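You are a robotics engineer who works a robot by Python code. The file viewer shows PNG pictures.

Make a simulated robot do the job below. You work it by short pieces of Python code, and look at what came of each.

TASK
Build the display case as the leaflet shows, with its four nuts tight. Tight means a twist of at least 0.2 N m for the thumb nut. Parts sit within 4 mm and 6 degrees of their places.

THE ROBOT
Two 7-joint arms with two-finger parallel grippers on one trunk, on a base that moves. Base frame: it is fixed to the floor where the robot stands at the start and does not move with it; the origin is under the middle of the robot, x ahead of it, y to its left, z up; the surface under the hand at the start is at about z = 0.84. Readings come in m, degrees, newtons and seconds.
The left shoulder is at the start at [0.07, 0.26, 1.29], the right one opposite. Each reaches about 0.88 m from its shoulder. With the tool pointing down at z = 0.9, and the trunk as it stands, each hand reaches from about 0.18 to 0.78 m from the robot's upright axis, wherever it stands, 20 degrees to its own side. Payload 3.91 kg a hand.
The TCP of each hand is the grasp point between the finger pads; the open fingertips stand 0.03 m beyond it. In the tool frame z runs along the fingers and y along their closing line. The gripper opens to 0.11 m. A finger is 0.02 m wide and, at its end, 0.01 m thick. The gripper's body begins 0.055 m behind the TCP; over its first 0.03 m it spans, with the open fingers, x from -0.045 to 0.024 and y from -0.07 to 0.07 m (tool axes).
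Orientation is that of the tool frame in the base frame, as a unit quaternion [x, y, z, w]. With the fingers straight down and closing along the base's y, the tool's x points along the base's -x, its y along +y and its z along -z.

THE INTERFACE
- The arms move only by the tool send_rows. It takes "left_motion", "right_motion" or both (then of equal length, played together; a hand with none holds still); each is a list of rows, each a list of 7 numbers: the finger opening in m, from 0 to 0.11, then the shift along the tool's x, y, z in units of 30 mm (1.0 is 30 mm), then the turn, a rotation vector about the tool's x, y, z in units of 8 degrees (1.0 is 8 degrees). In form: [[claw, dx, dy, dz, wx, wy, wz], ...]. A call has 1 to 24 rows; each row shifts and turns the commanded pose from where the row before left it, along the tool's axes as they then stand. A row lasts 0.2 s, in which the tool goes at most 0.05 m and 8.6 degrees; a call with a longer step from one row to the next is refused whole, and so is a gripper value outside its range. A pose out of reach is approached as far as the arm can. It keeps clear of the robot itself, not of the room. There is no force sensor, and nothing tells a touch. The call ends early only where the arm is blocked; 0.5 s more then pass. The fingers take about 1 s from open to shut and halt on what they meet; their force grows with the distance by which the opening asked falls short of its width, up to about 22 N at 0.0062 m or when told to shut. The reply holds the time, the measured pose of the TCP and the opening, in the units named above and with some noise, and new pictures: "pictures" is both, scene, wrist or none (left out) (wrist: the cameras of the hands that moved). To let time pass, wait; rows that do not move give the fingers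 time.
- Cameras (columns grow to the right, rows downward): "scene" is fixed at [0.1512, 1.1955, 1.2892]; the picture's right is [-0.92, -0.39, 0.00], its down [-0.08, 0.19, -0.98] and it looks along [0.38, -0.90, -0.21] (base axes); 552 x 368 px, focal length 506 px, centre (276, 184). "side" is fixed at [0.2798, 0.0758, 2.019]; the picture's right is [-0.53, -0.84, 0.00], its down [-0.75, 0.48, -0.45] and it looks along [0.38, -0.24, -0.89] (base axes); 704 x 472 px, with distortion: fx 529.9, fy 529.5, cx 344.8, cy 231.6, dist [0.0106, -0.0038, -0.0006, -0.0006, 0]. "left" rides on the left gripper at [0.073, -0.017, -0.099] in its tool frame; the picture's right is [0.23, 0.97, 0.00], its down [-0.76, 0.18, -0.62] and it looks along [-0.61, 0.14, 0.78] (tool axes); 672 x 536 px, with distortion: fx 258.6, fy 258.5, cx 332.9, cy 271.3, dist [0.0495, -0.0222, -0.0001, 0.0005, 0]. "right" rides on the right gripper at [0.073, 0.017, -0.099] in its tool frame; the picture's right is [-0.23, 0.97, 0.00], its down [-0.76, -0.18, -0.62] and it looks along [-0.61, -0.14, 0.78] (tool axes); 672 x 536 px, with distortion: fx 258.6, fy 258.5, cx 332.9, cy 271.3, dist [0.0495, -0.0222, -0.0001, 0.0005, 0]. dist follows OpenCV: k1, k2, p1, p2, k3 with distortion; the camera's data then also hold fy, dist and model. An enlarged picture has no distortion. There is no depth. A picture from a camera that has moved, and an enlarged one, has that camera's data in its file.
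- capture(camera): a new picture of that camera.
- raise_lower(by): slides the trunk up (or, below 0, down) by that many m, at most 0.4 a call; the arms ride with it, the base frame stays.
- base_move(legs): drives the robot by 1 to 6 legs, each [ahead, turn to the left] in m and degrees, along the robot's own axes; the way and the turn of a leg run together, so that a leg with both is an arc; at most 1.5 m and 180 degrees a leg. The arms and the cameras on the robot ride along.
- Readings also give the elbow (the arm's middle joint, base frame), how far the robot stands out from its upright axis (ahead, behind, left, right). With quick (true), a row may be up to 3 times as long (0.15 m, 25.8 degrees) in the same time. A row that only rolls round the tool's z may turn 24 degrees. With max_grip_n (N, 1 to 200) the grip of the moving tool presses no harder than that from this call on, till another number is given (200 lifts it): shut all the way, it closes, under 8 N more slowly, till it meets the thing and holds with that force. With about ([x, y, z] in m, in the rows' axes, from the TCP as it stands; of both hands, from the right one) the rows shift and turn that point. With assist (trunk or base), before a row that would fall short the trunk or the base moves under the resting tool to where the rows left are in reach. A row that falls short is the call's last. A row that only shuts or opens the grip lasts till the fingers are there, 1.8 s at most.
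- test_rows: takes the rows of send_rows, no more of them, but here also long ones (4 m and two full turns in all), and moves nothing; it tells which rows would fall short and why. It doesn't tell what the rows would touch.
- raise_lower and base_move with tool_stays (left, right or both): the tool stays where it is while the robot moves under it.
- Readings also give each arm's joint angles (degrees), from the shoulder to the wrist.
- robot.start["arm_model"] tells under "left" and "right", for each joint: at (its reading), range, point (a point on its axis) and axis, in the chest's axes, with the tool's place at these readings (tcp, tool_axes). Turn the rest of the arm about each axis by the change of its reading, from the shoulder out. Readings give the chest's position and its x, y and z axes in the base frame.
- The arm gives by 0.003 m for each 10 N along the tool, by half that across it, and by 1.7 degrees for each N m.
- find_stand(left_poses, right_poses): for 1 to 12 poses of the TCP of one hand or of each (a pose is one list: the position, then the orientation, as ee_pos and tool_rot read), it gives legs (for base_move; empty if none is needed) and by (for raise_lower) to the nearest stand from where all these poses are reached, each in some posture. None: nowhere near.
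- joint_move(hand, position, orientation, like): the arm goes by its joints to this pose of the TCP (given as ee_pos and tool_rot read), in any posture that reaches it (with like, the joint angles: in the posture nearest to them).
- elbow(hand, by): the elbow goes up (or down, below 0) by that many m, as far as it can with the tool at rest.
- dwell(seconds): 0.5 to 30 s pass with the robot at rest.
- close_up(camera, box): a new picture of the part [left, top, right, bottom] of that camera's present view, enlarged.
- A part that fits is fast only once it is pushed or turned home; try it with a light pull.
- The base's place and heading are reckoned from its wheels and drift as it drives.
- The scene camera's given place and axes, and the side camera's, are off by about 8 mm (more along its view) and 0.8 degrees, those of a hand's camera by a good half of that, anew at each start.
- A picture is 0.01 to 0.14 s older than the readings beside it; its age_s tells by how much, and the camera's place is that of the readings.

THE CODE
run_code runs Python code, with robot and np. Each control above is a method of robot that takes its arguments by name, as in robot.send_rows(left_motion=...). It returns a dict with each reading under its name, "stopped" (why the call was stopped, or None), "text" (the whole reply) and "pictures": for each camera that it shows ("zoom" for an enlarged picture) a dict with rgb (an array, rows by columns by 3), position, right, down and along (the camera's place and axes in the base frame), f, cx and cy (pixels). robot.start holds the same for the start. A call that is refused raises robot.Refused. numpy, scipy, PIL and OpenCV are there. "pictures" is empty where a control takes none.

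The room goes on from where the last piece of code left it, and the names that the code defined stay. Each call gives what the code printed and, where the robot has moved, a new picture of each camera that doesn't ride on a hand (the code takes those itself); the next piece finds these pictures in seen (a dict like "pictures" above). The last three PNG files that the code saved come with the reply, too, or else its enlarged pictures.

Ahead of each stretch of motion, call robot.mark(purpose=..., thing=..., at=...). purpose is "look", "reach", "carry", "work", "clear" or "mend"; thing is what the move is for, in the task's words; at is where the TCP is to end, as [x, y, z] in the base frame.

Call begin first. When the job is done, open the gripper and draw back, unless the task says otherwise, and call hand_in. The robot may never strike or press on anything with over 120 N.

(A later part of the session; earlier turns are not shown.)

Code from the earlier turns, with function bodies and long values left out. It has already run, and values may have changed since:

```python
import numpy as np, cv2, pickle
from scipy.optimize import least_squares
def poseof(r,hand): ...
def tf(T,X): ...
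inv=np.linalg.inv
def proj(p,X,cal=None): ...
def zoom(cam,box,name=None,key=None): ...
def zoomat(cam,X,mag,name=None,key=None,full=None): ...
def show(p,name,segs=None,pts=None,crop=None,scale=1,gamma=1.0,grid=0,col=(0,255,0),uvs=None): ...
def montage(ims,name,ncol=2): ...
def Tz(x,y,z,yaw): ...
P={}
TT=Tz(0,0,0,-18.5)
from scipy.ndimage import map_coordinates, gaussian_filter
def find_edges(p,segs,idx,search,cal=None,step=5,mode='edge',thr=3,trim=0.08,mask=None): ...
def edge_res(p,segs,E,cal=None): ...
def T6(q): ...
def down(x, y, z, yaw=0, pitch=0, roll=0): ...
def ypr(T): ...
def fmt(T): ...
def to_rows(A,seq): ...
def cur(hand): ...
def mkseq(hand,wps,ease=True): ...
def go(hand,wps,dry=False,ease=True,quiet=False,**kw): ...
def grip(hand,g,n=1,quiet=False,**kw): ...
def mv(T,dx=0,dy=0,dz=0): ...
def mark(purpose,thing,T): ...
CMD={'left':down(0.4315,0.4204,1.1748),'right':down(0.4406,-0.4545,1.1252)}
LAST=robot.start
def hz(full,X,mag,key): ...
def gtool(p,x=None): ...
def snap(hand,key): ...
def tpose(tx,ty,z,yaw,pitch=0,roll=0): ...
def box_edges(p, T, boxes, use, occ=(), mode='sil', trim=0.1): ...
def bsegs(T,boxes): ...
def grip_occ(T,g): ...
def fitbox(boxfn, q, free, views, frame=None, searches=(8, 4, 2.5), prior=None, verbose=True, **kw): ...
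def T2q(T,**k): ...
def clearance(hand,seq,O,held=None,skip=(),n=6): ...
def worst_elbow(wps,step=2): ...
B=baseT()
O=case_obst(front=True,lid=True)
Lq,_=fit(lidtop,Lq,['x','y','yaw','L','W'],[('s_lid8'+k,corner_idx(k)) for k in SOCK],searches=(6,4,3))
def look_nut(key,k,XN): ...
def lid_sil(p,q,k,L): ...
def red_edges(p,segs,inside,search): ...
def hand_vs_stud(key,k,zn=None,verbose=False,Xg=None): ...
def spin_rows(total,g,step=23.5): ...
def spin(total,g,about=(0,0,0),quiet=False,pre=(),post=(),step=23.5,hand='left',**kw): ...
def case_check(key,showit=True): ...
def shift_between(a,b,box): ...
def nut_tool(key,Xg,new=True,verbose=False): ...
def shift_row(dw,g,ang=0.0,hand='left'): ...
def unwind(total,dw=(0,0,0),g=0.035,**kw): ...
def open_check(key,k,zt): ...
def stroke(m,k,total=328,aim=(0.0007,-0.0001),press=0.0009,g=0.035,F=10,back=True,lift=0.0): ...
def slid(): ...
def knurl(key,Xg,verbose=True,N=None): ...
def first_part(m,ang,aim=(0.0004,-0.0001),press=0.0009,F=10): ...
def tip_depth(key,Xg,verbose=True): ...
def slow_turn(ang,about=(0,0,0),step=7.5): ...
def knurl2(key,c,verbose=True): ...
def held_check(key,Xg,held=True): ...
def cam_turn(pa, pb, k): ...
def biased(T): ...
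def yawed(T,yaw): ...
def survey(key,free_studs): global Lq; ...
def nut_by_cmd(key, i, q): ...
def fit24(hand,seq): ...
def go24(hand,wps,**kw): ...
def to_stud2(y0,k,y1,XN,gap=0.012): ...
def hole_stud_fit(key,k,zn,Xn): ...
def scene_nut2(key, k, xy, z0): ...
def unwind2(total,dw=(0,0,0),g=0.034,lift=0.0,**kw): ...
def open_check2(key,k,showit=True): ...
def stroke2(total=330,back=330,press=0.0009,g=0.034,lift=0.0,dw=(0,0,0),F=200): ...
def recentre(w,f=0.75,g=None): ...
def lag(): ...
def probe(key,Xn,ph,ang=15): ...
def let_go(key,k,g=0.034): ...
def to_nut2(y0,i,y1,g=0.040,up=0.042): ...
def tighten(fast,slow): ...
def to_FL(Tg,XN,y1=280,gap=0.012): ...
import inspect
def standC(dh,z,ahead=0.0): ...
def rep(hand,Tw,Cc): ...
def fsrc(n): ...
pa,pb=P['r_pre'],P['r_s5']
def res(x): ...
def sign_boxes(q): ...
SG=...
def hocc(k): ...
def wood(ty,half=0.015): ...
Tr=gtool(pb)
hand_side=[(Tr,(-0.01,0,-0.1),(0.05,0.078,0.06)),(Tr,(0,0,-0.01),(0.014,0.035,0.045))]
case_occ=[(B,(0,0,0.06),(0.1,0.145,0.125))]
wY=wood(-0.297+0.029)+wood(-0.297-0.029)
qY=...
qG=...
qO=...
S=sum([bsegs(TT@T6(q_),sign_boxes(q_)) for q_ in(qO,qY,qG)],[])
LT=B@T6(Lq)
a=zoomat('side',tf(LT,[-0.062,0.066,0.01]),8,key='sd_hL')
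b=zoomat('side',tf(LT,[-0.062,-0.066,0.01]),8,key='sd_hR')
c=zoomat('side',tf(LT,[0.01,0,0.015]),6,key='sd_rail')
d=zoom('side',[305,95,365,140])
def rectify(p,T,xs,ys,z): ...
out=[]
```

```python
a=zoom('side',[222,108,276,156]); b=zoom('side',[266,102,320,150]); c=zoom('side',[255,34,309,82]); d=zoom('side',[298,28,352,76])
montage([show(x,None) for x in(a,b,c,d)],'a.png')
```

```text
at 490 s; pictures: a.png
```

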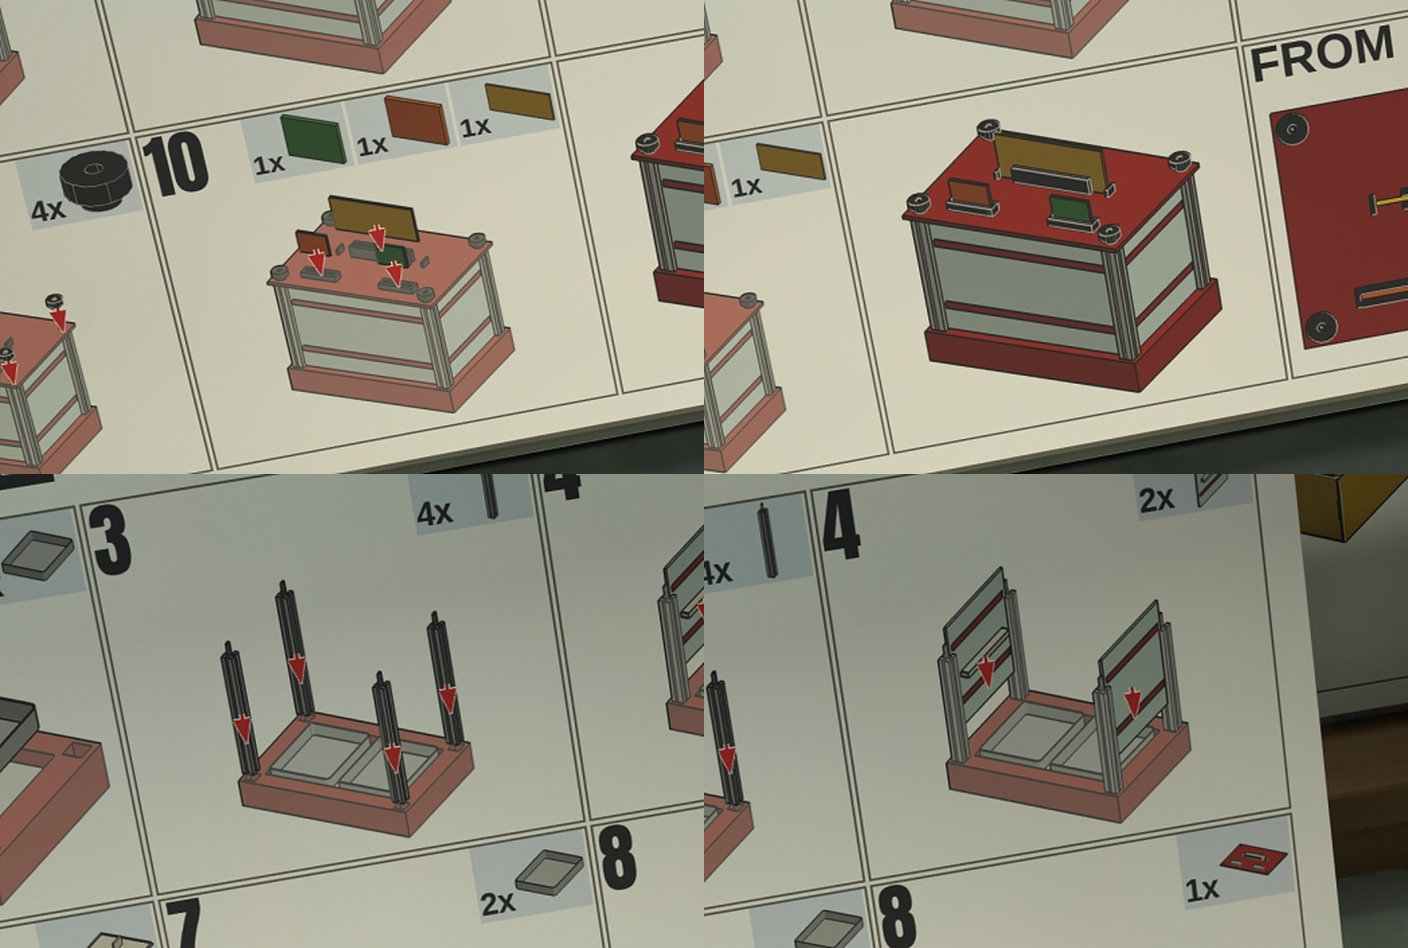

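```python
M=poseof(LAST,'right'); CMD['right']=down(M[0,3]+0.0005,M[1,3]+0.001,M[2,3],ypr(M)[0]); print(fmt(cur('right')))
SG={'O':qO,'Y':qY,'G':qG}
for k in SG: O['sign'+k]=(TT@T6(SG[k]),(0,0,SG[k]['H']/2),(0.0015,SG[k]['L']/2,SG[k]['H']/2))
qO.update(x=0.8252,ry=0.5)
Tg=tpose(qO['x']+0.0002,qO['y'],0.848+0.0375+0.014,90-18.5+0.3)
wps=[dict(T=mv(Tg,dz=0.06),v=0.03,b=0.025),dict(T=mv(Tg,dz=0.025),v=0.016,b=0.005),dict(T=Tg,v=0.009)]
seq=mkseq('right',wps); print(len(seq)); clearance('right',seq,O); worst_elbow(wps,4)
mark('reach','orange sign (CHICKEN)',Tg)
go('right',wps)
p=snap('right','r_o1'); z=hz(p,tf(TT@T6(qO),[0,-0.008,0.022]),3.2,'r_o1z')
S=bsegs(TT@T6(qO),sign_boxes(qO))
montage([show(p,None,gamma=0.8),show(z,None,segs=S,gamma=0.8)],'a.png')
```

```text
[ 0.6305 -0.5137  1.003 ] ypr [62.29 -0.   -0.  ]
11
closest: [('tip1', 'signO', 8, 10), ('tip-1', 'signO', 9, 8), ('fin1', 'signO', 13, 10), ('fin-1', 'signO', 13, 10), ('tip1', 'table', 29, 10), ('tip-1', 'table', 29, 10)]
[(0, np.float64(0.0), np.float64(-0.386), 61), (4, np.float64(0.0), np.float64(-0.309), 46), (8, np.float64(0.0), np.float64(-0.286), 42), (10, np.float64(0.0), np.float64(-0.282), 41)]
t=492.6 right at [ 0.729  -0.4263  0.9025] ypr [71.39  0.04 -0.25] | off cmd mm [ 0.4 -2.5  3. ] deg [ 0.12  0.23 -0.41] grip 0.0202
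   q [90.7, 39.4, -122.2, 72.0, -59.8, 10.2, 45.8] elbow(t) [ 0.642 -0.272  1.276] chest z 1.2912
at 493 s; pictures: scene, side, a.png
```

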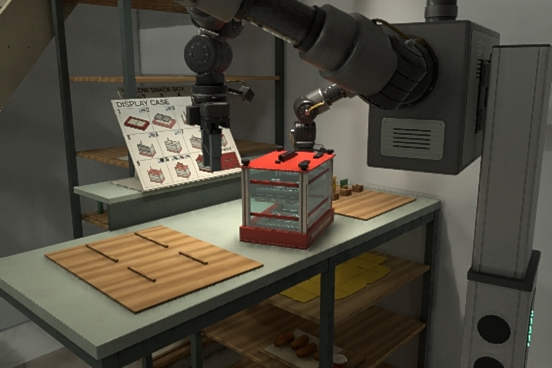

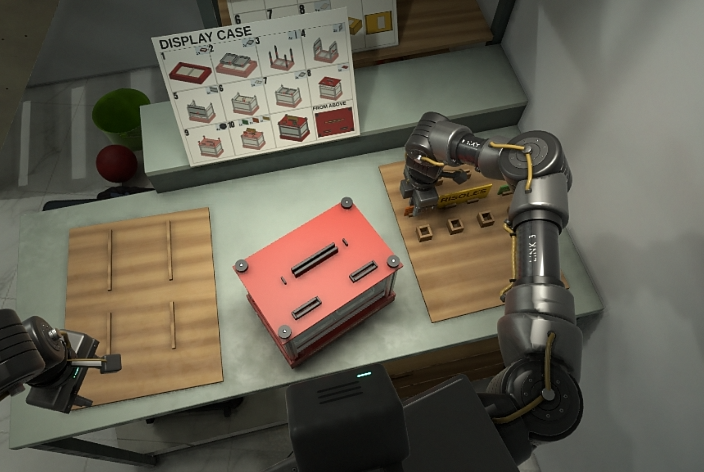

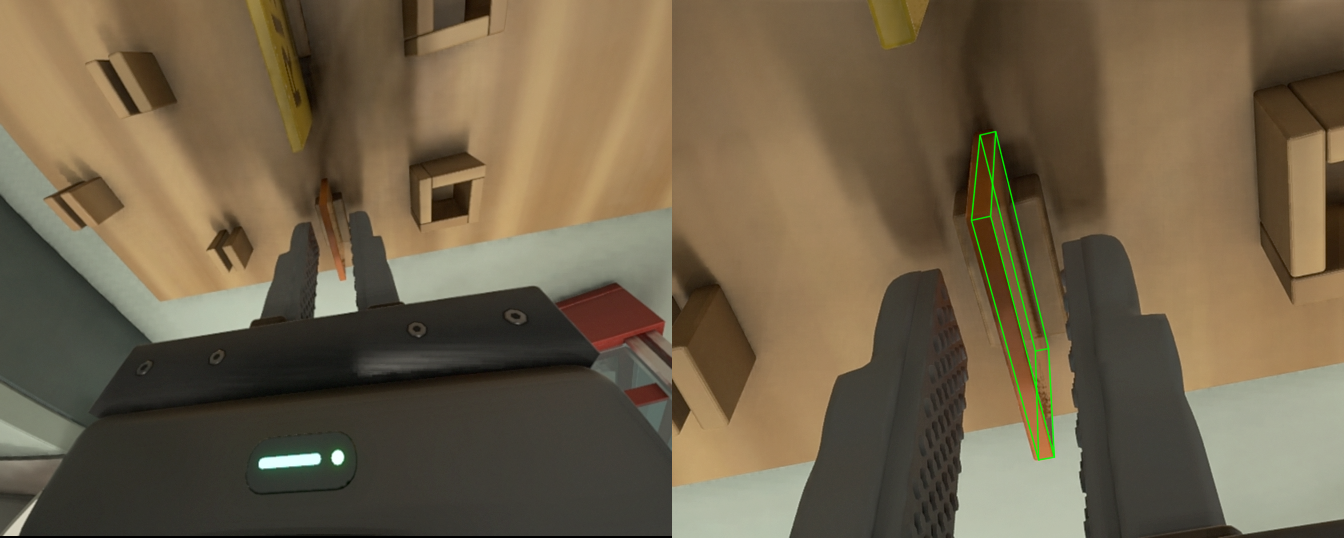

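```python
AS=np.eye(4); AS[:3,:3]=np.array([[0,-1,0],[-1,0,0],[0,0,-1.0]])
def sdims(q): return {k:q[k] for k in('t','L','H')}
def sign_in_hand(key,qh,free,occ=(),searches=(9,5,3),prior=None,mode='vis',keys=None,verbose=True):
    p=P[key]; Tt=gtool(p); F=Tt@AS
    q_,E=fitbox(sign_boxes,qh,free,[(k,((0,mode),),grip_occ(Tt,p['grip'])+list(occ)) for k in(keys or [key])],frame=F,searches=searches,prior=prior,verbose=False)
    S=bsegs(F@T6(q_),sign_boxes(q_))
    if verbose: print(key,'in hand: xyz',(np.array([q_[k] for k in'xyz'])*1e3).round(2),'rx ry yaw',np.round([q_[k] for k in('rx','ry','yaw')],2),'t L H',(np.array([q_[k] for k in'tLH'])*1e3).round(2),'pts',[len(e) for e in E],'res',[round(float(np.median(np.abs(edge_res(P[k],S,e)))),2) for k,e in zip(keys or [key],E) if len(e)])
    return q_,S,E
qh=T2q(inv(gtool(P['r_o1'])@AS)@TT@T6(qO),**sdims(qO)); print({k:round(v,4) for k,v in qh.items()})
qh['x']+=0.0006
qh,S,E=sign_in_hand('r_o1z',qh,['x','y','ry','yaw','t','L','H'],occ=wood(-0.171),searches=(5,3,2.5),prior={'t':0.0003,'L':0.0005,'H':0.001})
im=show(P['r_o1z'],None,segs=S,gamma=0.7,crop=(220,100,460,490),scale=2.5,uvs=E[0][:,2:4]); im2=show(P['r_o1z'],None,gamma=0.7,crop=(220,100,460,490),scale=2.5)
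montage([im,im2],'a.png')
```

```text
{'t': 0.003, 'L': 0.0498, 'H': 0.0375, 'x': np.float64(-0.0005), 'y': np.float64(0.0023), 'z': np.float64(-0.0539), 'rx': np.float64(-0.0956), 'ry': np.float64(0.1986), 'yaw': np.float64(0.4271)}
r_o1z in hand: xyz [  0.31   1.67 -53.95] rx ry yaw [-0.1  -0.49  0.42] t L H [ 3.94 49.95 38.14] pts [135] res [0.15]
at 493 s; pictures: a.png
```

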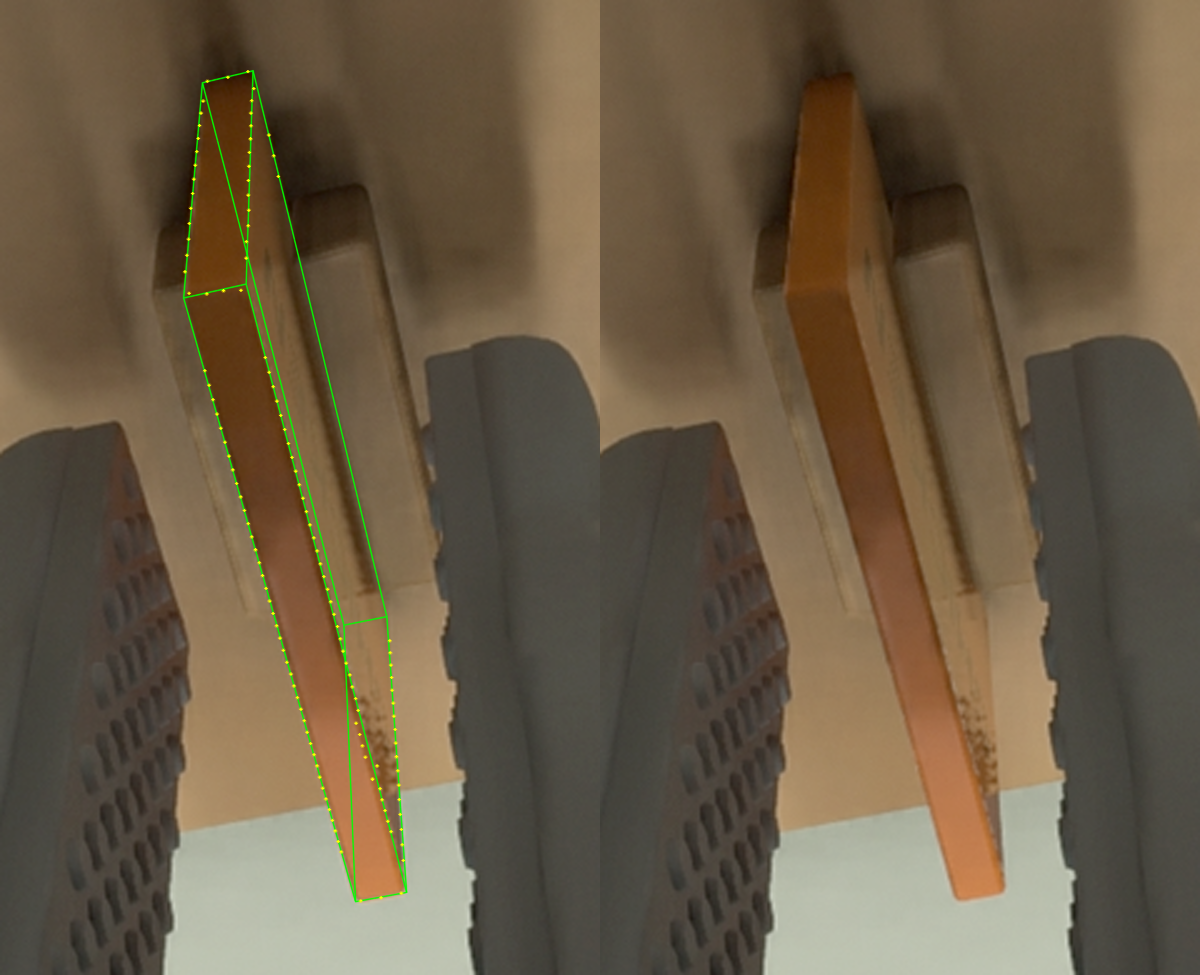

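```python
grip('right',0.0,max_grip_n=200)
for k in SG: SG[k]['t']=0.004
qh.update(t=0.004,L=0.05,H=0.038,x=0)
p=snap('right','r_o2'); z=hz(p,tf(gtool(p)@AS@T6(qh),[0,-0.008,0.022]),3.6,'r_o2z')
qh,S,E=sign_in_hand('r_o2z',qh,['x','y','z','ry','yaw'],occ=wood(-0.171),searches=(6,3,2.5))
montage([show(z,None,segs=S,gamma=0.7,uvs=E[0][:,2:4]),show(z,None,gamma=0.7)],'a.png')
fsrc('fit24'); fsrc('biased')
```

```text
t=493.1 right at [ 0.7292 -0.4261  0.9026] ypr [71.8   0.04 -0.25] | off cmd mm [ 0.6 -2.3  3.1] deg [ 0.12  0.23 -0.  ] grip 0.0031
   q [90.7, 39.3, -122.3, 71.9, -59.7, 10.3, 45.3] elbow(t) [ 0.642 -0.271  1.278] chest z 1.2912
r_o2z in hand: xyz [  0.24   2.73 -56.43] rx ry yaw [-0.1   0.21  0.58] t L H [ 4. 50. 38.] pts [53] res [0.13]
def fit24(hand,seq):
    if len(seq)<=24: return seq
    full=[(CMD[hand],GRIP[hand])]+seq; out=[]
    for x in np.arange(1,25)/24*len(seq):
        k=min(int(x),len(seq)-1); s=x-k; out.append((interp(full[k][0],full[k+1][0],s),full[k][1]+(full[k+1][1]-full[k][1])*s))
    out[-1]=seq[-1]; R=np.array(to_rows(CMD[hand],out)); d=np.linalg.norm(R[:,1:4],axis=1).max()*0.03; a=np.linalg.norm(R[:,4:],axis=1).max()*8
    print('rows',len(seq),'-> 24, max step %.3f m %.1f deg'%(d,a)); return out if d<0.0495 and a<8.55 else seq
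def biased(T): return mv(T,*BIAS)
at 493 s; pictures: scene, side, a.png
```

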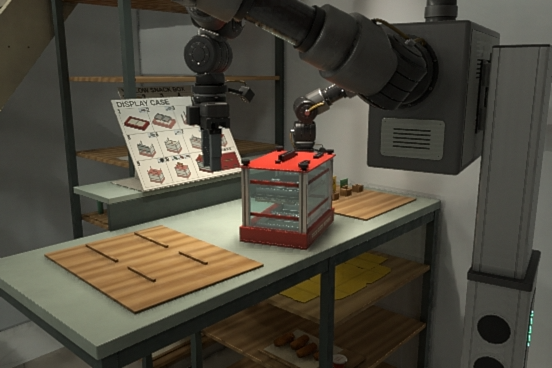

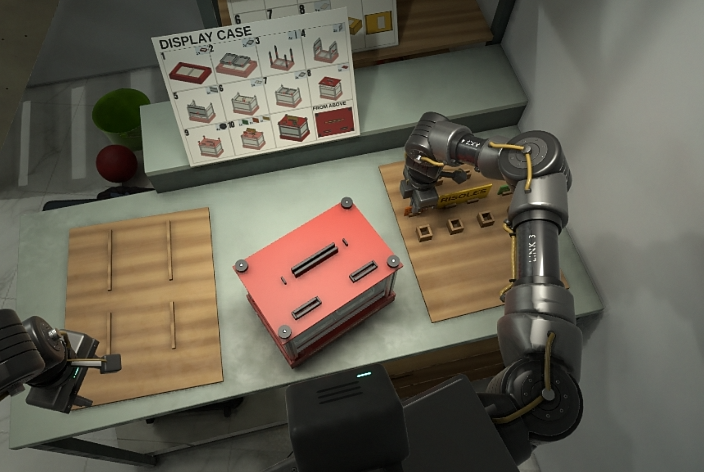

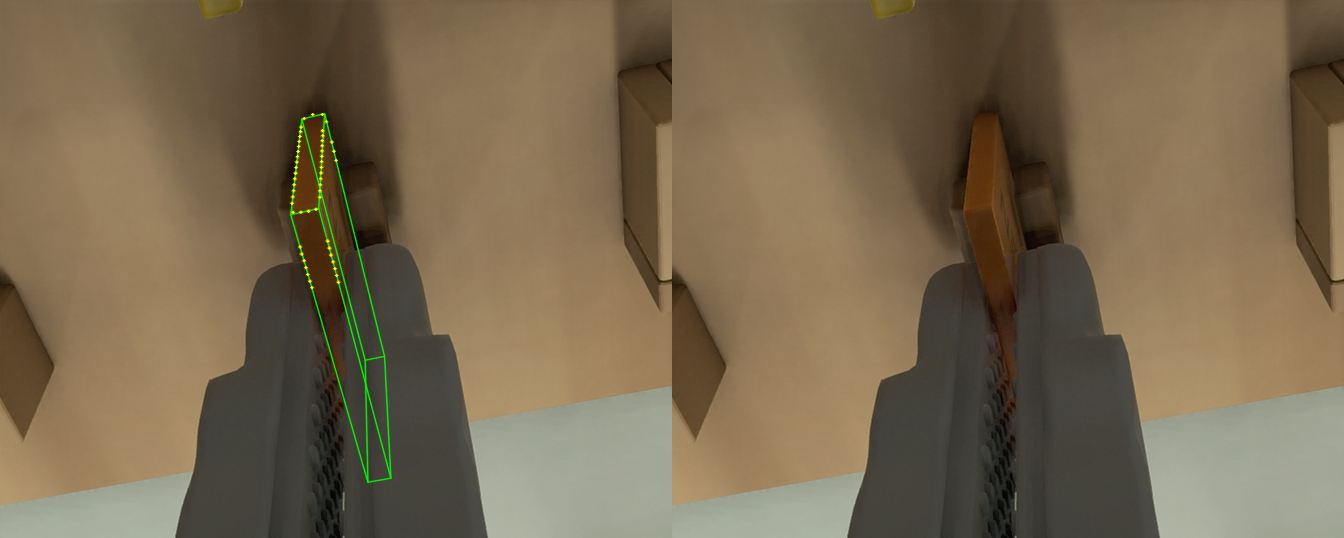

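```python
qh['z']=-0.0542
qh,S,E=sign_in_hand('r_o2z',qh,['x','y','ry','yaw'],occ=wood(-0.171),searches=(5,3,2.5))
SLOT={'O':(-0.0619,0.0663),'G':(-0.0620,-0.0657),'Y':(0.0101,0.0003)}
def over_slot(k,qh,h):
    # tool pose that puts the sign's lower edge h above the lid's top
    return LT@Tz(*SLOT[k],h,0)@inv(T6(qh))@inv(AS)
qn=dict(qh,x=0,ry=0,rx=0,yaw=0)
T0=cur('right'); Th=over_slot('O',qn,0.016); Th=mv(Th,dy=0.0015); print(fmt(Th))
del O['signO']
wps=[dict(T=mv(T0,dz=0.028),v=0.014,b=0.008),dict(T=tpose(0.775,-0.15,1.145,78),v=0.045,b=0.06),dict(T=mv(Th,dz=1.147-Th[2,3]),v=0.045,b=0.015),dict(T=Th,v=0.008)]
seq=fit24('right',mkseq('right',wps)); print(len(seq)); clearance('right',seq,O,held=(AS@T6(qh),sign_boxes(qh),0.004)); worst_elbow(wps,4)
print(robot.test_rows(right_motion=to_rows(CMD['right'],seq))['text'][:300])
```

```text
r_o2z in hand: xyz [ -0.17   1.84 -54.2 ] rx ry yaw [-0.1   0.29  0.73] t L H [ 4. 50. 38.] pts [44] res [0.15]
[ 0.5917 -0.0459  1.12  ] ypr [92.07 -0.   -0.  ]
22
closest: [('held0', 'hold1', 6, 21), ('held0', 'table', 10, 0), ('held0', 'lid', 16, 21), ('held0', 'nutFL', 21, 21), ('held0', 'paneF', 26, 21), ('tip1', 'hold1', 31, 21)]
[(0, np.float64(0.0), np.float64(-0.284), 42), (4, np.float64(0.0), np.float64(-0.308), 46), (8, np.float64(0.0), np.float64(-0.304), 44), (12, np.float64(0.0), np.float64(-0.245), 34), (16, np.float64(0.0), np.float64(-0.124), 15), (20, np.float64(0.0), np.float64(-0.079), 9), (21, np.float64(0.0), np.float64(-0.078), 8)]
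every row is in reach
at 493 s; pictures: scene, side
```

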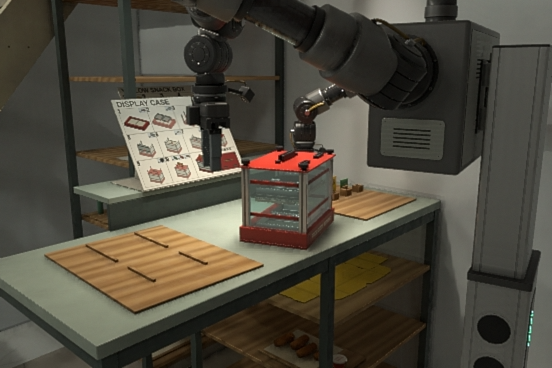

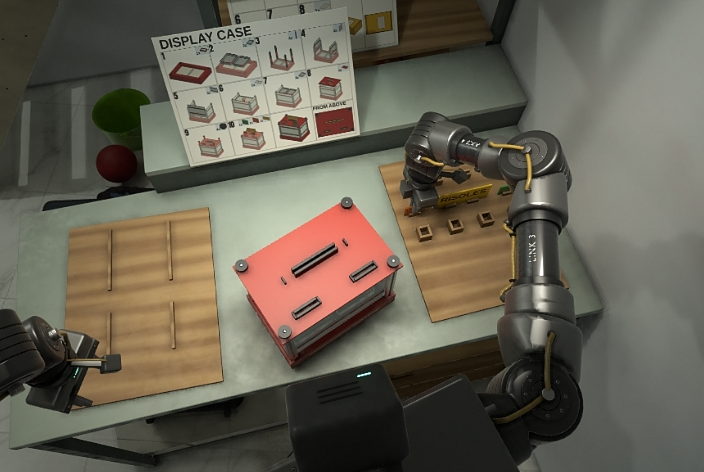

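```python
qn=dict(qh,x=0,ry=0,rx=0,yaw=0.5)
Th=mv(over_slot('O',qn,0.016),dy=0.0015)
wps=[dict(T=mv(T0,dz=0.028),v=0.014,b=0.008),dict(T=tpose(0.775,-0.15,1.145,78),v=0.045,b=0.06),dict(T=mv(Th,dz=1.147-Th[2,3]),v=0.045,b=0.015),dict(T=Th,v=0.008)]
mark('carry','orange sign (CHICKEN)',Th)
go24('right',wps)
def holder_boxes(q):
    g,w,h,l,e=q['g'],q['w'],q['h'],q['l'],q['e']
    return [((s*(g+w)/2,0,h/2),(w/2,l/2,h/2),True) for s in(-1,1)]+[((0,s*(l+e)/2,h/2),(q['ew']/2,e/2,h/2),True) for s in(-1,1)]
HQ=dict(g=0.005,w=0.0055,h=0.01,l=0.0515,e=0.0032,ew=0.0158,z=0,rx=0,ry=0,yaw=0)
def look_slot(key,k,qh,mag=4.5):
    p=snap('right','r_'+key); Ts=gtool(p)@AS@T6(qh)
    z=hz(p,tf(Ts,[0,-qh['L']/2+0.004,0.004]),mag,'r_'+key+'z')
    c=zoomat('scene',tf(LT,[*SLOT[k],0.022]),9 if k!='Y' else 6,key='sc_'+key); d=zoomat('side',tf(LT,[*SLOT[k],0.015]),8 if k!='Y' else 6,key='sd_'+key)
    return p,z,c,d,Ts
p,z,c,d,Ts=look_slot('o3','O',qh)
hq=dict(HQ,x=SLOT['O'][0],y=SLOT['O'][1]); S=bsegs(Ts,sign_boxes(qh))+bsegs(LT@T6(hq),holder_boxes(hq))
print('sign in slot frame',{k:round(v,4) for k,v in T2q(inv(LT@Tz(*SLOT['O'],0,0))@Ts).items()})
montage([show(z,None,gamma=0.7),show(z,None,gamma=0.7,segs=S),show(c,None,gamma=0.7,scale=1.22),show(d,None,gamma=0.8)],'a.png')
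```

```text
t=497.9 right at [ 0.5924 -0.0459  1.1216] ypr [91.4   0.33 -0.16] | off cmd mm [0.8 0.  1.6] deg [ 0.32  0.17 -0.17] grip 0.0031
   q [119.6, 8.5, -106.1, 123.7, -63.9, 18.1, 105.8] elbow(t) [ 0.63  -0.076  1.471] chest z 1.2924
sign in slot frame {'x': np.float64(0.0004), 'y': np.float64(0.002), 'z': np.float64(0.0173), 'rx': np.float64(0.2195), 'ry': np.float64(0.34), 'yaw': np.float64(0.0246)}
at 498 s; pictures: scene, side, a.png
```

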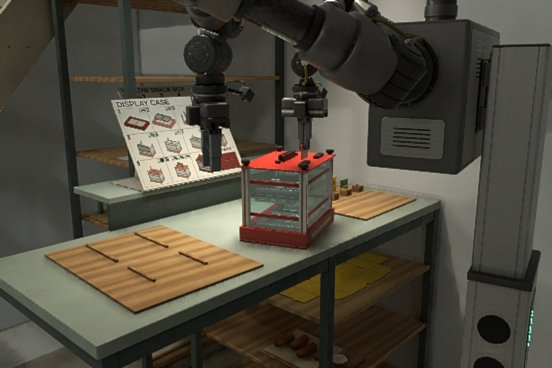

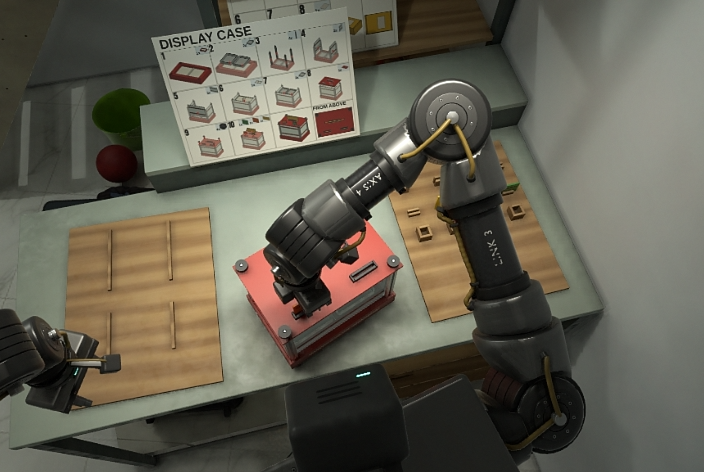

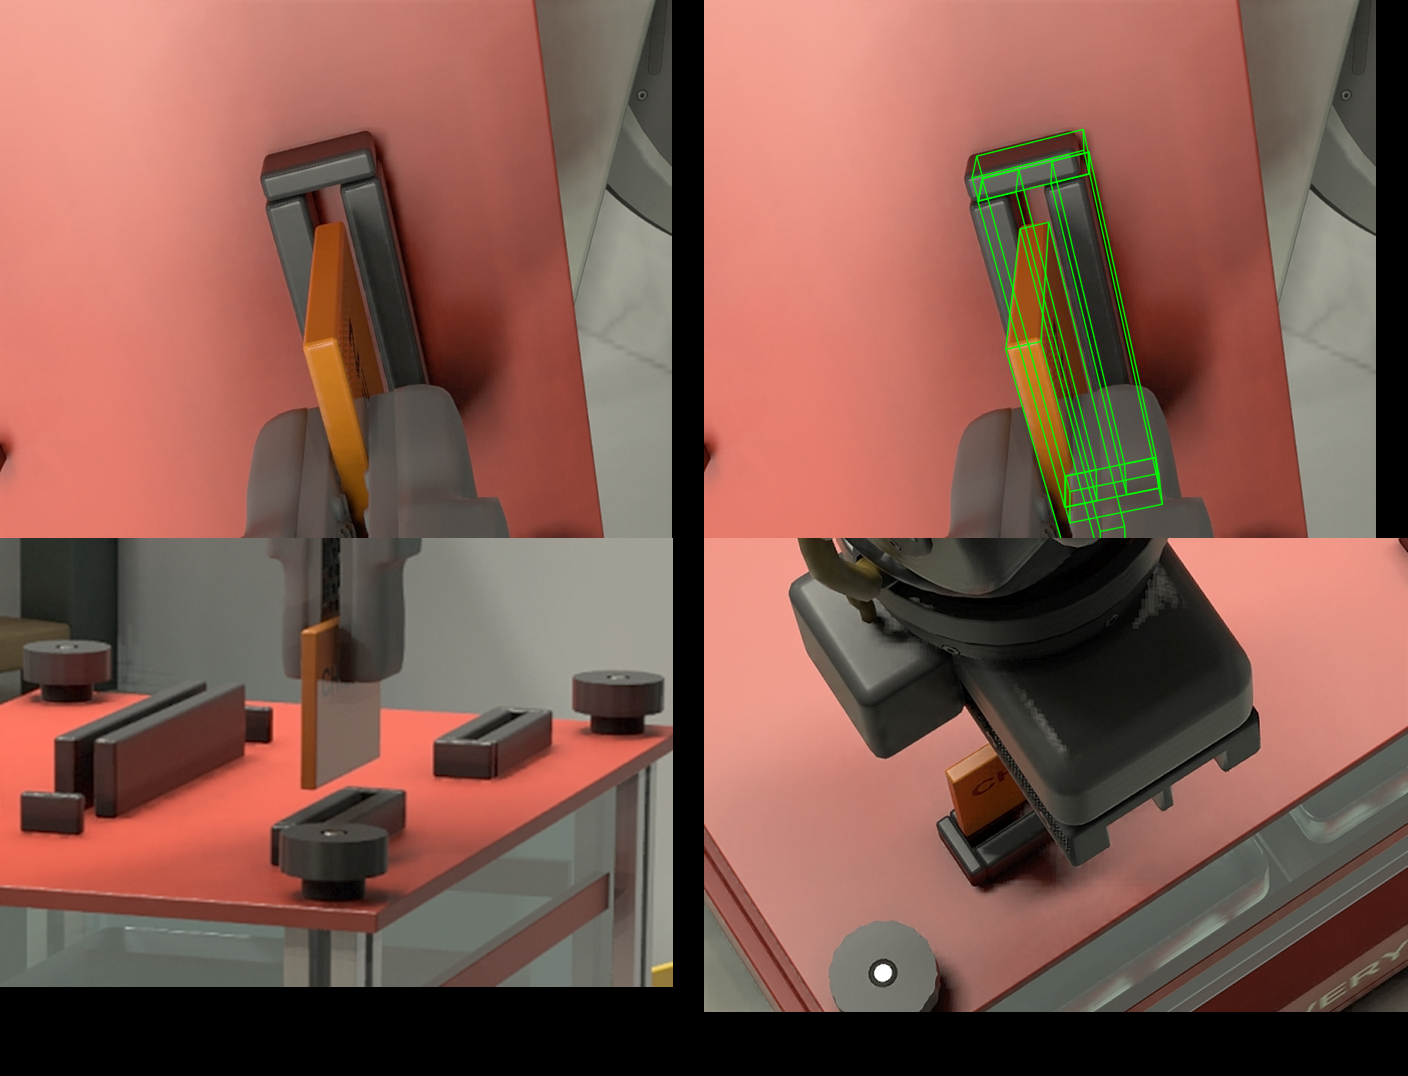

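```python
def rail_boxes(q):
    g,w,h,l=q['g'],q['w'],q['h'],q['l']
    return [((s*(g+w)/2,0,h/2),(w/2,l/2,h/2),True) for s in(-1,1)]+[((0,s*(q['il']+q['e'])/2,0.005),(q['ew']/2,q['e']/2,0.005),True) for s in(-1,1)]
RQ=dict(g=0.005,w=0.0055,h=0.02,l=0.0996,il=0.1418,e=0.003,ew=0.015)
def nut_occ(): return [(B,(sx*0.08,sy*0.125,0.1725),(0.0135,0.0135,0.009)) for sx in(1,-1) for sy in(1,-1)]
def slot_fit(key,k,qh,q0=None,extra=(),searches=(9,5,3,2.2),cams=('r','sc','sd'),more=(),showit=True,smode='vis',held=True,placed=()):
    F=LT@Tz(*SLOT[k],0,0); p=P['r_'+key]; Tt=gtool(p); hb=rail_boxes if k=='Y' else holder_boxes; dims=dict(RQ if k=='Y' else HQ)
    Ts=inv(F)@Tt@AS@T6(qh); q=dict(dims); q.update({'s'+a:v for a,v in T2q(Ts).items()}); q.update(st=qh['t'],sL=qh['L'],sH=qh['H'])
    for c in('r','sc','sd'): q.update({c+a:0.0 for a in('X','Y','Z','RX','RY','W')})
    if q0: q.update(q0)
    keys=[({'r':'r_%sz','sc':'sc_%s','sd':'sd_%s'}[c]%key,c) for c in cams]+[(kk,'r') for kk in more]
    def frames(q,c):
        Fc=F@T6(dict(x=q[c+'X'],y=q[c+'Y'],z=q[c+'Z'],rx=q[c+'RX'],ry=q[c+'RY'],yaw=q[c+'W'])); return Fc,Fc@T6({a:q['s'+a] for a in('x','y','z','rx','ry','yaw')})
    sb=lambda q:sign_boxes(dict(t=q['st'],L=q['sL'],H=q['sH']))
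    def model(q):
        S=[]
        for _,c in keys: Fc,Fs=frames(q,c); S+=bsegs(Fc,hb(q))+bsegs(Fs,sb(q))
        return S
    # the hand picture: the sign is known in the hand, so start the holder's offset from there
    free=['sx','sy','sz','srx','sry','syaw']+[c+a for c in cams for a in'XYZ']+(['rW','rRX','rRY'] if 'r' in cams else [])+list(extra)
    pr={c+a:s for c in cams for a,s in zip('XYZ',(0.003,0.003,0.0008) if c=='r' else (0.0008,0.0008,0.0005))}; pr.update(srx=0.3,sry=0.3,syaw=0.4)
    if 'r' in cams: pr.update(rW=0.3,rRX=0.1,rRY=0.1)
    pr={a:s*2 for a,s in pr.items()}; qp=dict(q)
    for se in searches:
        V=[]
        for i,(kk,c) in enumerate(keys):
            Fc,Fs=frames(q,c); occ=grip_occ(Tt,p['grip'])+nut_occ()+[O['sign'+n] for n in placed]+([(Tt,(-0.012,0,-0.11),(0.05,0.076,0.058))] if c!='r' else [])
            if k!='Y' and c!='r': occ+=[(LT,(0.0102,0,0.01),(0.009,0.051,0.011))]
            if k=='Y' and c!='r': occ+=[(LT,(-0.062,s*0.066,0.005),(0.009,0.03,0.006)) for s in(1,-1)]
            so=[(Fs,sb(q)[0][0],np.array(sb(q)[0][1])+0.0008)]; ho=[(Fc,b_[0],np.array(b_[1])+0.0004) for b_ in hb(q)]
            ih=box_edges(P[kk],Fc,hb(q),(0,1,2,3),occ+so,trim=0.06); is_=box_edges(P[kk],Fs,sb(q),((0,smode),),occ+ho,trim=0.06)
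            V.append((kk,[(j+60*i,a,b) for j,a,b in ih]+[(j+48+60*i,a,b) for j,a,b in is_]))
        segs=model(q); Es=[find_edges(P[kk],segs,idx,se if c=='r' else max(se*0.6,2.2)) for (kk,idx),(_,c) in zip(V,keys)]
        def res(x):
            qq=dict(q); qq.update(zip(free,x)); sg=model(qq); r=[]
            for (kk,_),E in zip(V,Es):
                if len(E): j=E[:,0].astype(int); r.append(edge_res(P[kk],sg,E)*np.sqrt(4/np.maximum(np.bincount(j)[j],4)))
            return np.concatenate(r+[np.array([(qq[a]-qp[a])/s for a,s in pr.items()])])
        s=least_squares(res,[q[a] for a in free],loss='cauchy',f_scale=max(se/4,0.7),x_scale='jac'); q.update(zip(free,map(float,s.x)))
    segs=model(q); sd=dict(zip(free,np.sqrt(np.diag(np.linalg.inv(s.jac.T@s.jac)))*0.6))
    print(key,'sign-slot x %.2f y %.2f z %.2f mm, tilt %.2f lean %.2f yaw %.2f'%(q['sx']*1e3,q['sy']*1e3,q['sz']*1e3,q['srx'],q['sry'],q['syaw']),'sd',np.round([sd['sx']*1e3,sd['sy']*1e3,sd['sz']*1e3,sd['srx'],sd['sry'],sd['syaw']],2))
    print('   cams',{c:np.round([q[c+a]*1e3 for a in'XYZ'],2).tolist() for c in cams},'rW %.2f'%q['rW'],{a:round(q[a]*1e3,2) for a in extra},[(kk,len(E),round(float(np.median(np.abs(edge_res(P[kk],segs,E)))),2)) for (kk,_),E in zip(V,Es) if len(E)])
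    if 'r' in cams:
        qi=T2q(inv(Tt@AS)@frames(q,'r')[1],**sdims(qh)); print('   in hand',(np.array([qi[a] for a in'xyz'])*1e3).round(2),np.round([qi[a] for a in('rx','ry','yaw')],2)); q['inhand']=qi
    if showit:
        ims=[]
        for i,((kk,idx),E) in enumerate(zip(V,Es)):
            uv=proj(P[kk],tf(F,[0,0,0.02]))[0] if keys[i][1]!='r' else np.array([336,268]); 
            ims.append(show(P[kk],None,gamma=0.7,segs=[(segs[j][0]+(segs[j][1]-segs[j][0])*a,segs[j][0]+(segs[j][1]-segs[j][0])*b) for j,a,b in idx],uvs=E[:,2:4] if len(E) else None,**(dict(crop=(uv[0]-115,uv[1]-160,uv[0]+115,uv[1]+150),scale=2.0) if k!='Y' else {})))
        montage(ims,'a.png',3 if k!='Y' else 2)
    return q
m=slot_fit('o3','O',qh,q0=dict(rX=0.0008,sx=-0.0004),extra=('g','w','l','e','ew'))
```

```text
o3 sign-slot x -0.78 y -1.04 z 19.03 mm, tilt 0.13 lean 0.17 yaw -0.39 sd [0.07 2.34 0.12 0.18 0.17 0.16]
   cams {'r': [1.56, 2.81, -1.84], 'sc': [0.34, -0.16, -0.08], 'sd': [-0.0, 0.0, 0.0]} rW -0.42 {'g': 4.8, 'w': 6.0, 'l': 55.19, 'e': 4.01, 'ew': 15.76} [('r_o3z', 183, 0.27), ('sc_o3', 117, 0.47)]
   in hand [  0.21   1.63 -54.36] [-0.17  0.04 -0.1 ]
at 498 s; pictures: a.png
```

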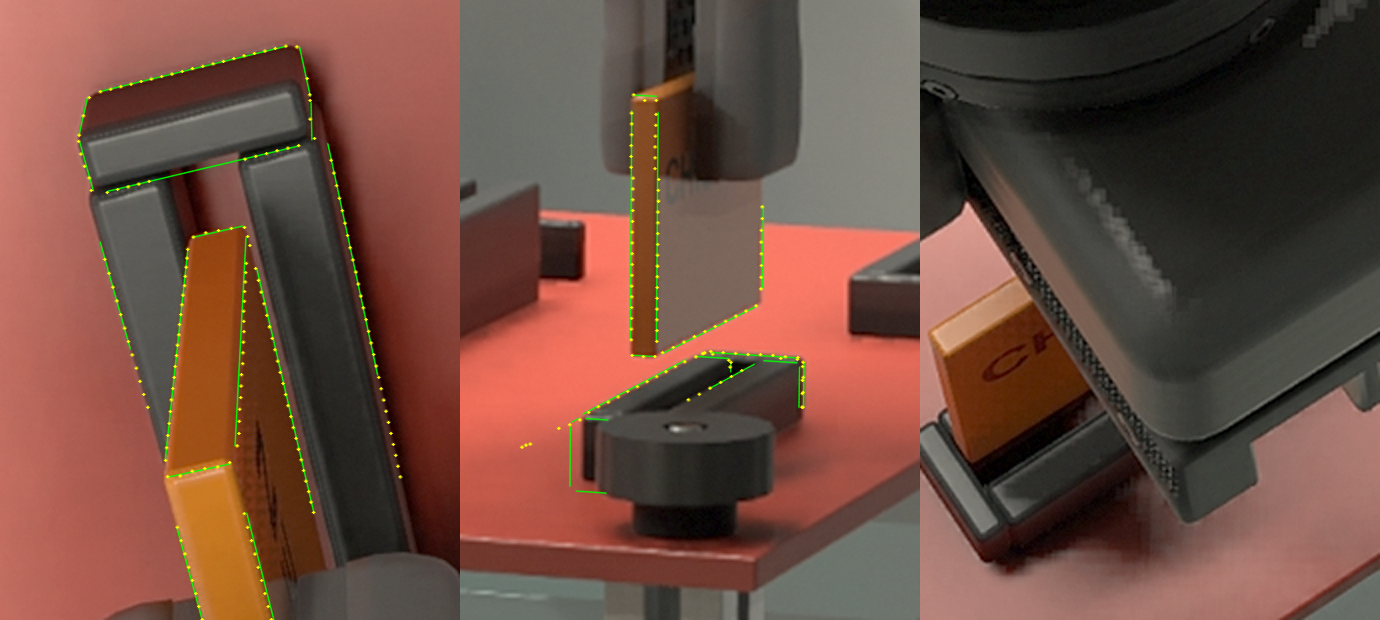

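```python
HQ.update(g=0.0048,w=0.0059,l=0.051,e=0.0039,ew=0.0158)
s_=inspect.getsource(slot_fit)
s_=s_.replace("([(Tt,(-0.012,0,-0.11),(0.05,0.076,0.058))] if c!='r' else [])","([(Tt,(0,0,-0.105),(0.027,0.071,0.05)),(Tt,(-0.04,0,-0.095),(0.018,0.024,0.02))] if c!='r' else [])")
s_=s_.replace("occ=grip_occ(Tt,p['grip'])+nut_occ()","occ=(grip_occ(Tt,p['grip']) if c=='r' else grip_occ(Tt,p['grip'])[:4])+nut_occ()")
s_=s_.replace("            V.append((kk,","""            Sh=bsegs(np.eye(4),hb(q)); ih2=[]
            for j,a,b in ih:
                A_,B_=Sh[j]
                if k!='Y' and j>=24 and abs(abs(A_[1])-q['l']/2)<1e-6 and abs(abs(B_[1])-q['l']/2)<1e-6:
                    if c=='r' and abs(A_[0]-B_[0])>1e-3 and A_[2]>0.005: ih2.append((j,0.44,0.56))
                elif k!='Y' and j<24 and abs(A_[1]-B_[1])<1e-6: pass
                elif c=='sc' and k!='Y' and j<24 and abs(abs(A_[0])-q['g']/2)<1e-6 and abs(abs(B_[0])-q['g']/2)<1e-6: pass
                else: ih2.append((j,a,b))
            ih=ih2
            V.append((kk,""")
open('/workdir/lib9.py','w').write(s_); exec(s_)
m=slot_fit('o3','O',qh,q0=dict(rX=0.0014,sx=-0.0007,sz=0.0188,rZ=-0.0015,rY=0.0008,sy=0.001),extra=('g',))
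```

```text
o3 sign-slot x -0.78 y 1.21 z 19.12 mm, tilt 0.15 lean 0.12 yaw -0.38 sd [0.05 0.07 0.11 0.13 0.12 0.12]
   cams {'r': [1.56, 0.66, -2.14], 'sc': [-0.12, -0.79, 0.11], 'sd': [0.07, 0.24, -0.16]} rW -0.40 {'g': 5.03} [('r_o3z', 173, 0.23), ('sc_o3', 96, 0.44), ('sd_o3', 73, 0.51)]
   in hand [  0.23   1.73 -54.56] [-0.14  0.03 -0.07]
at 498 s; pictures: a.png
```

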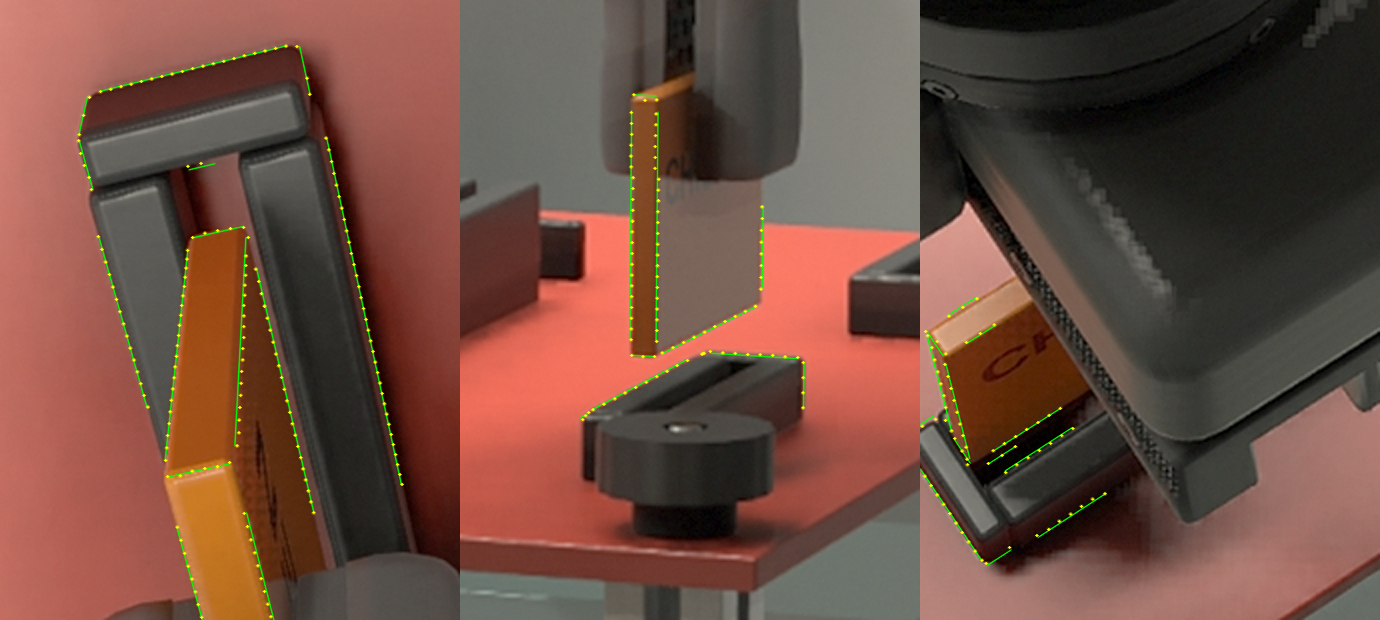

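```python
HQ['g']=0.005
def corrT(k,m,zt,f=1.0,fy=None,dx=0,dy=0,tilt=0.0):
    F=LT@Tz(*SLOT[k],0,0); c=np.array([m['sx'],m['sy'],m['sz']]); fy=f if fy is None else fy
    Dl=Tz(c[0]*(1-f)+dx,c[1]*(1-f)+dy,zt,-fy*m['syaw'])@T6(dict(x=0,y=0,z=0,rx=tilt,ry=0,yaw=0))@Tz(*(-c),0); return F@Dl@inv(F)@cur('right')
qh.update({a:m['inhand'][a] for a in('x','y','z','rx','ry','yaw')})
T1=corrT('O',m,0.0117,fy=0.8); print(fmt(T1),fmt(cur('right')))
mark('carry','orange sign (CHICKEN)',T1)
go('right',[dict(T=T1,v=0.004)])
look_slot('o4','O',qh)
def carry_q(m,dz=None): return {a:m[a] for a in m if a[:1]=='r' and a[1:] in('X','Y','Z','W') or a[:2] in('sc','sd') and a[2:] in('X','Y','Z')}
def guess(key,k,qh,m):
    # start from the hand's reading, with the offsets of the last fit
    F=LT@Tz(*SLOT[k],0,0); q0=carry_q(m); Fc=T6(dict(x=m['rX'],y=m['rY'],z=m['rZ'],rx=m['rRX'],ry=m['rRY'],yaw=m['rW']))
    q0.update(rRX=m['rRX'],rRY=m['rRY']); q0.update({'s'+a:v for a,v in T2q(inv(F@Fc)@gtool(P['r_'+key])@AS@T6(qh)).items()}); return q0
m4=slot_fit('o4','O',qh,q0=guess('o4','O',qh,m))
```

```text
[ 0.5925 -0.0471  1.1126] ypr [91.87 -0.   -0.  ] [ 0.5917 -0.0459  1.12  ] ypr [91.57 -0.   -0.  ]
t=498.7 right at [ 0.5941 -0.0489  1.115 ] ypr [91.88  0.41 -0.07] | off cmd mm [ 1.6 -1.8  2.4] deg [0.4  0.09 0.01] grip 0.0031
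   q [118.7, 8.6, -106.7, 123.6, -63.9, 17.1, 105.0] elbow(t) [ 0.632 -0.076  1.467] chest z 1.2924
o4 sign-slot x 0.32 y -1.22 z 11.92 mm, tilt 0.08 lean 0.13 yaw 0.12 sd [0.05 0.07 0.13 0.13 0.14 0.11]
   cams {'r': [1.47, -0.21, -1.61], 'sc': [0.03, -1.32, -0.0], 'sd': [0.16, 0.19, -0.32]} rW -0.30 {} [('r_o4z', 190, 0.36), ('sc_o4', 84, 0.33), ('sd_o4', 78, 0.54)]
   in hand [  0.16   1.68 -54.6 ] [-0.21  0.1   0.03]
at 499 s; pictures: scene, side, a.png
```

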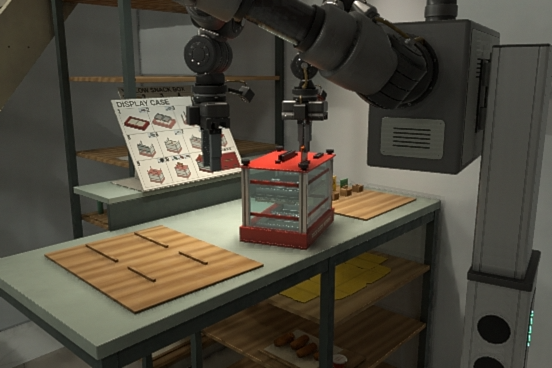

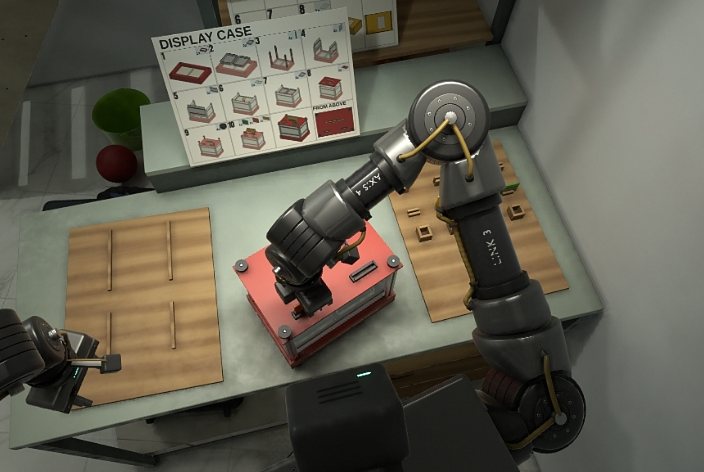

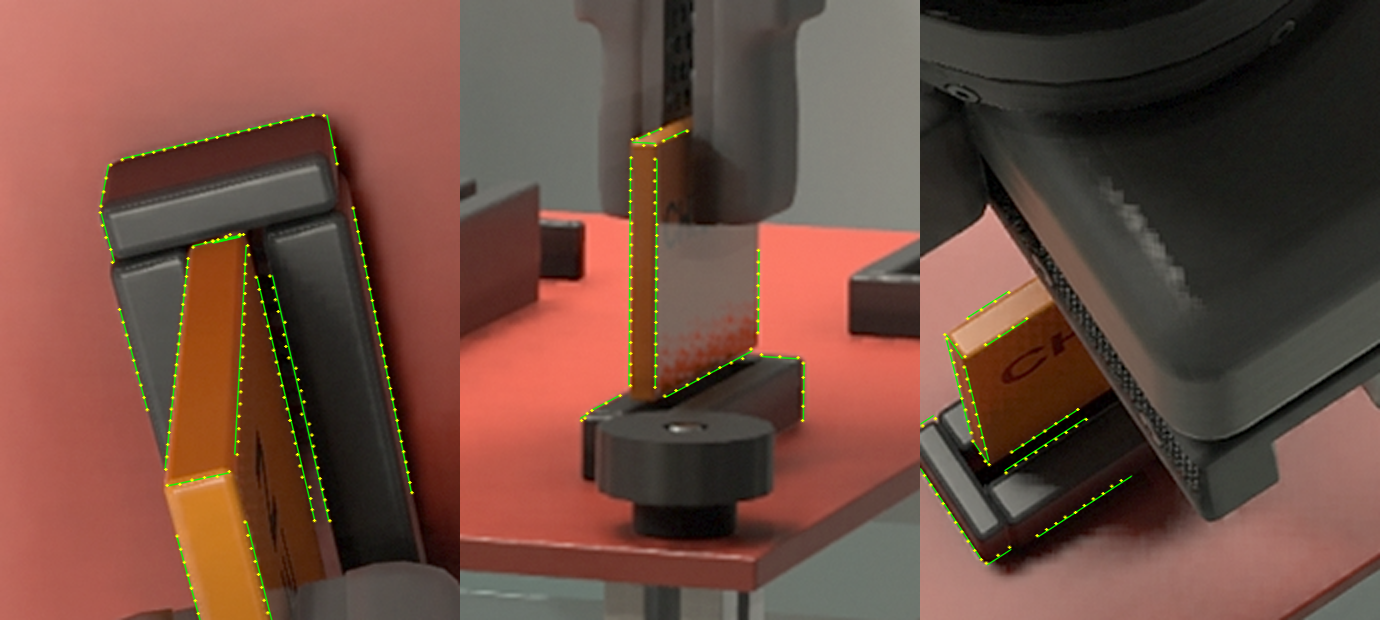

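```python
T1=corrT('O',m4,0.0111,f=1.0,fy=0.0,dx=0.00005,dy=0.0001)
go('right',[dict(T=T1,v=0.002)])
look_slot('o5','O',qh)
m5=slot_fit('o5','O',qh,q0=guess('o5','O',qh,m4))
```

```text
t=499.2 right at [ 0.5934 -0.0491  1.1142] ypr [92.05  0.32  0.01] | off cmd mm [ 1.2 -3.3  2.4] deg [0.32 0.01 0.17] grip 0.0031
   q [118.7, 8.4, -106.7, 123.6, -63.9, 17.1, 105.1] elbow(t) [ 0.632 -0.077  1.466] chest z 1.2924
o5 sign-slot x 0.02 y -0.01 z 11.69 mm, tilt 0.08 lean -0.01 yaw 0.35 sd [0.05 0.06 0.12 0.13 0.12 0.11]
   cams {'r': [1.23, -0.48, -1.51], 'sc': [0.15, -1.56, 0.04], 'sd': [0.33, 0.2, -0.46]} rW -0.48 {} [('r_o5z', 167, 0.32), ('sc_o5', 84, 0.34), ('sd_o5', 66, 0.49)]
   in hand [  0.16   1.62 -54.29] [-0.13  0.07 -0.04]
at 499 s; pictures: scene, side, a.png
```

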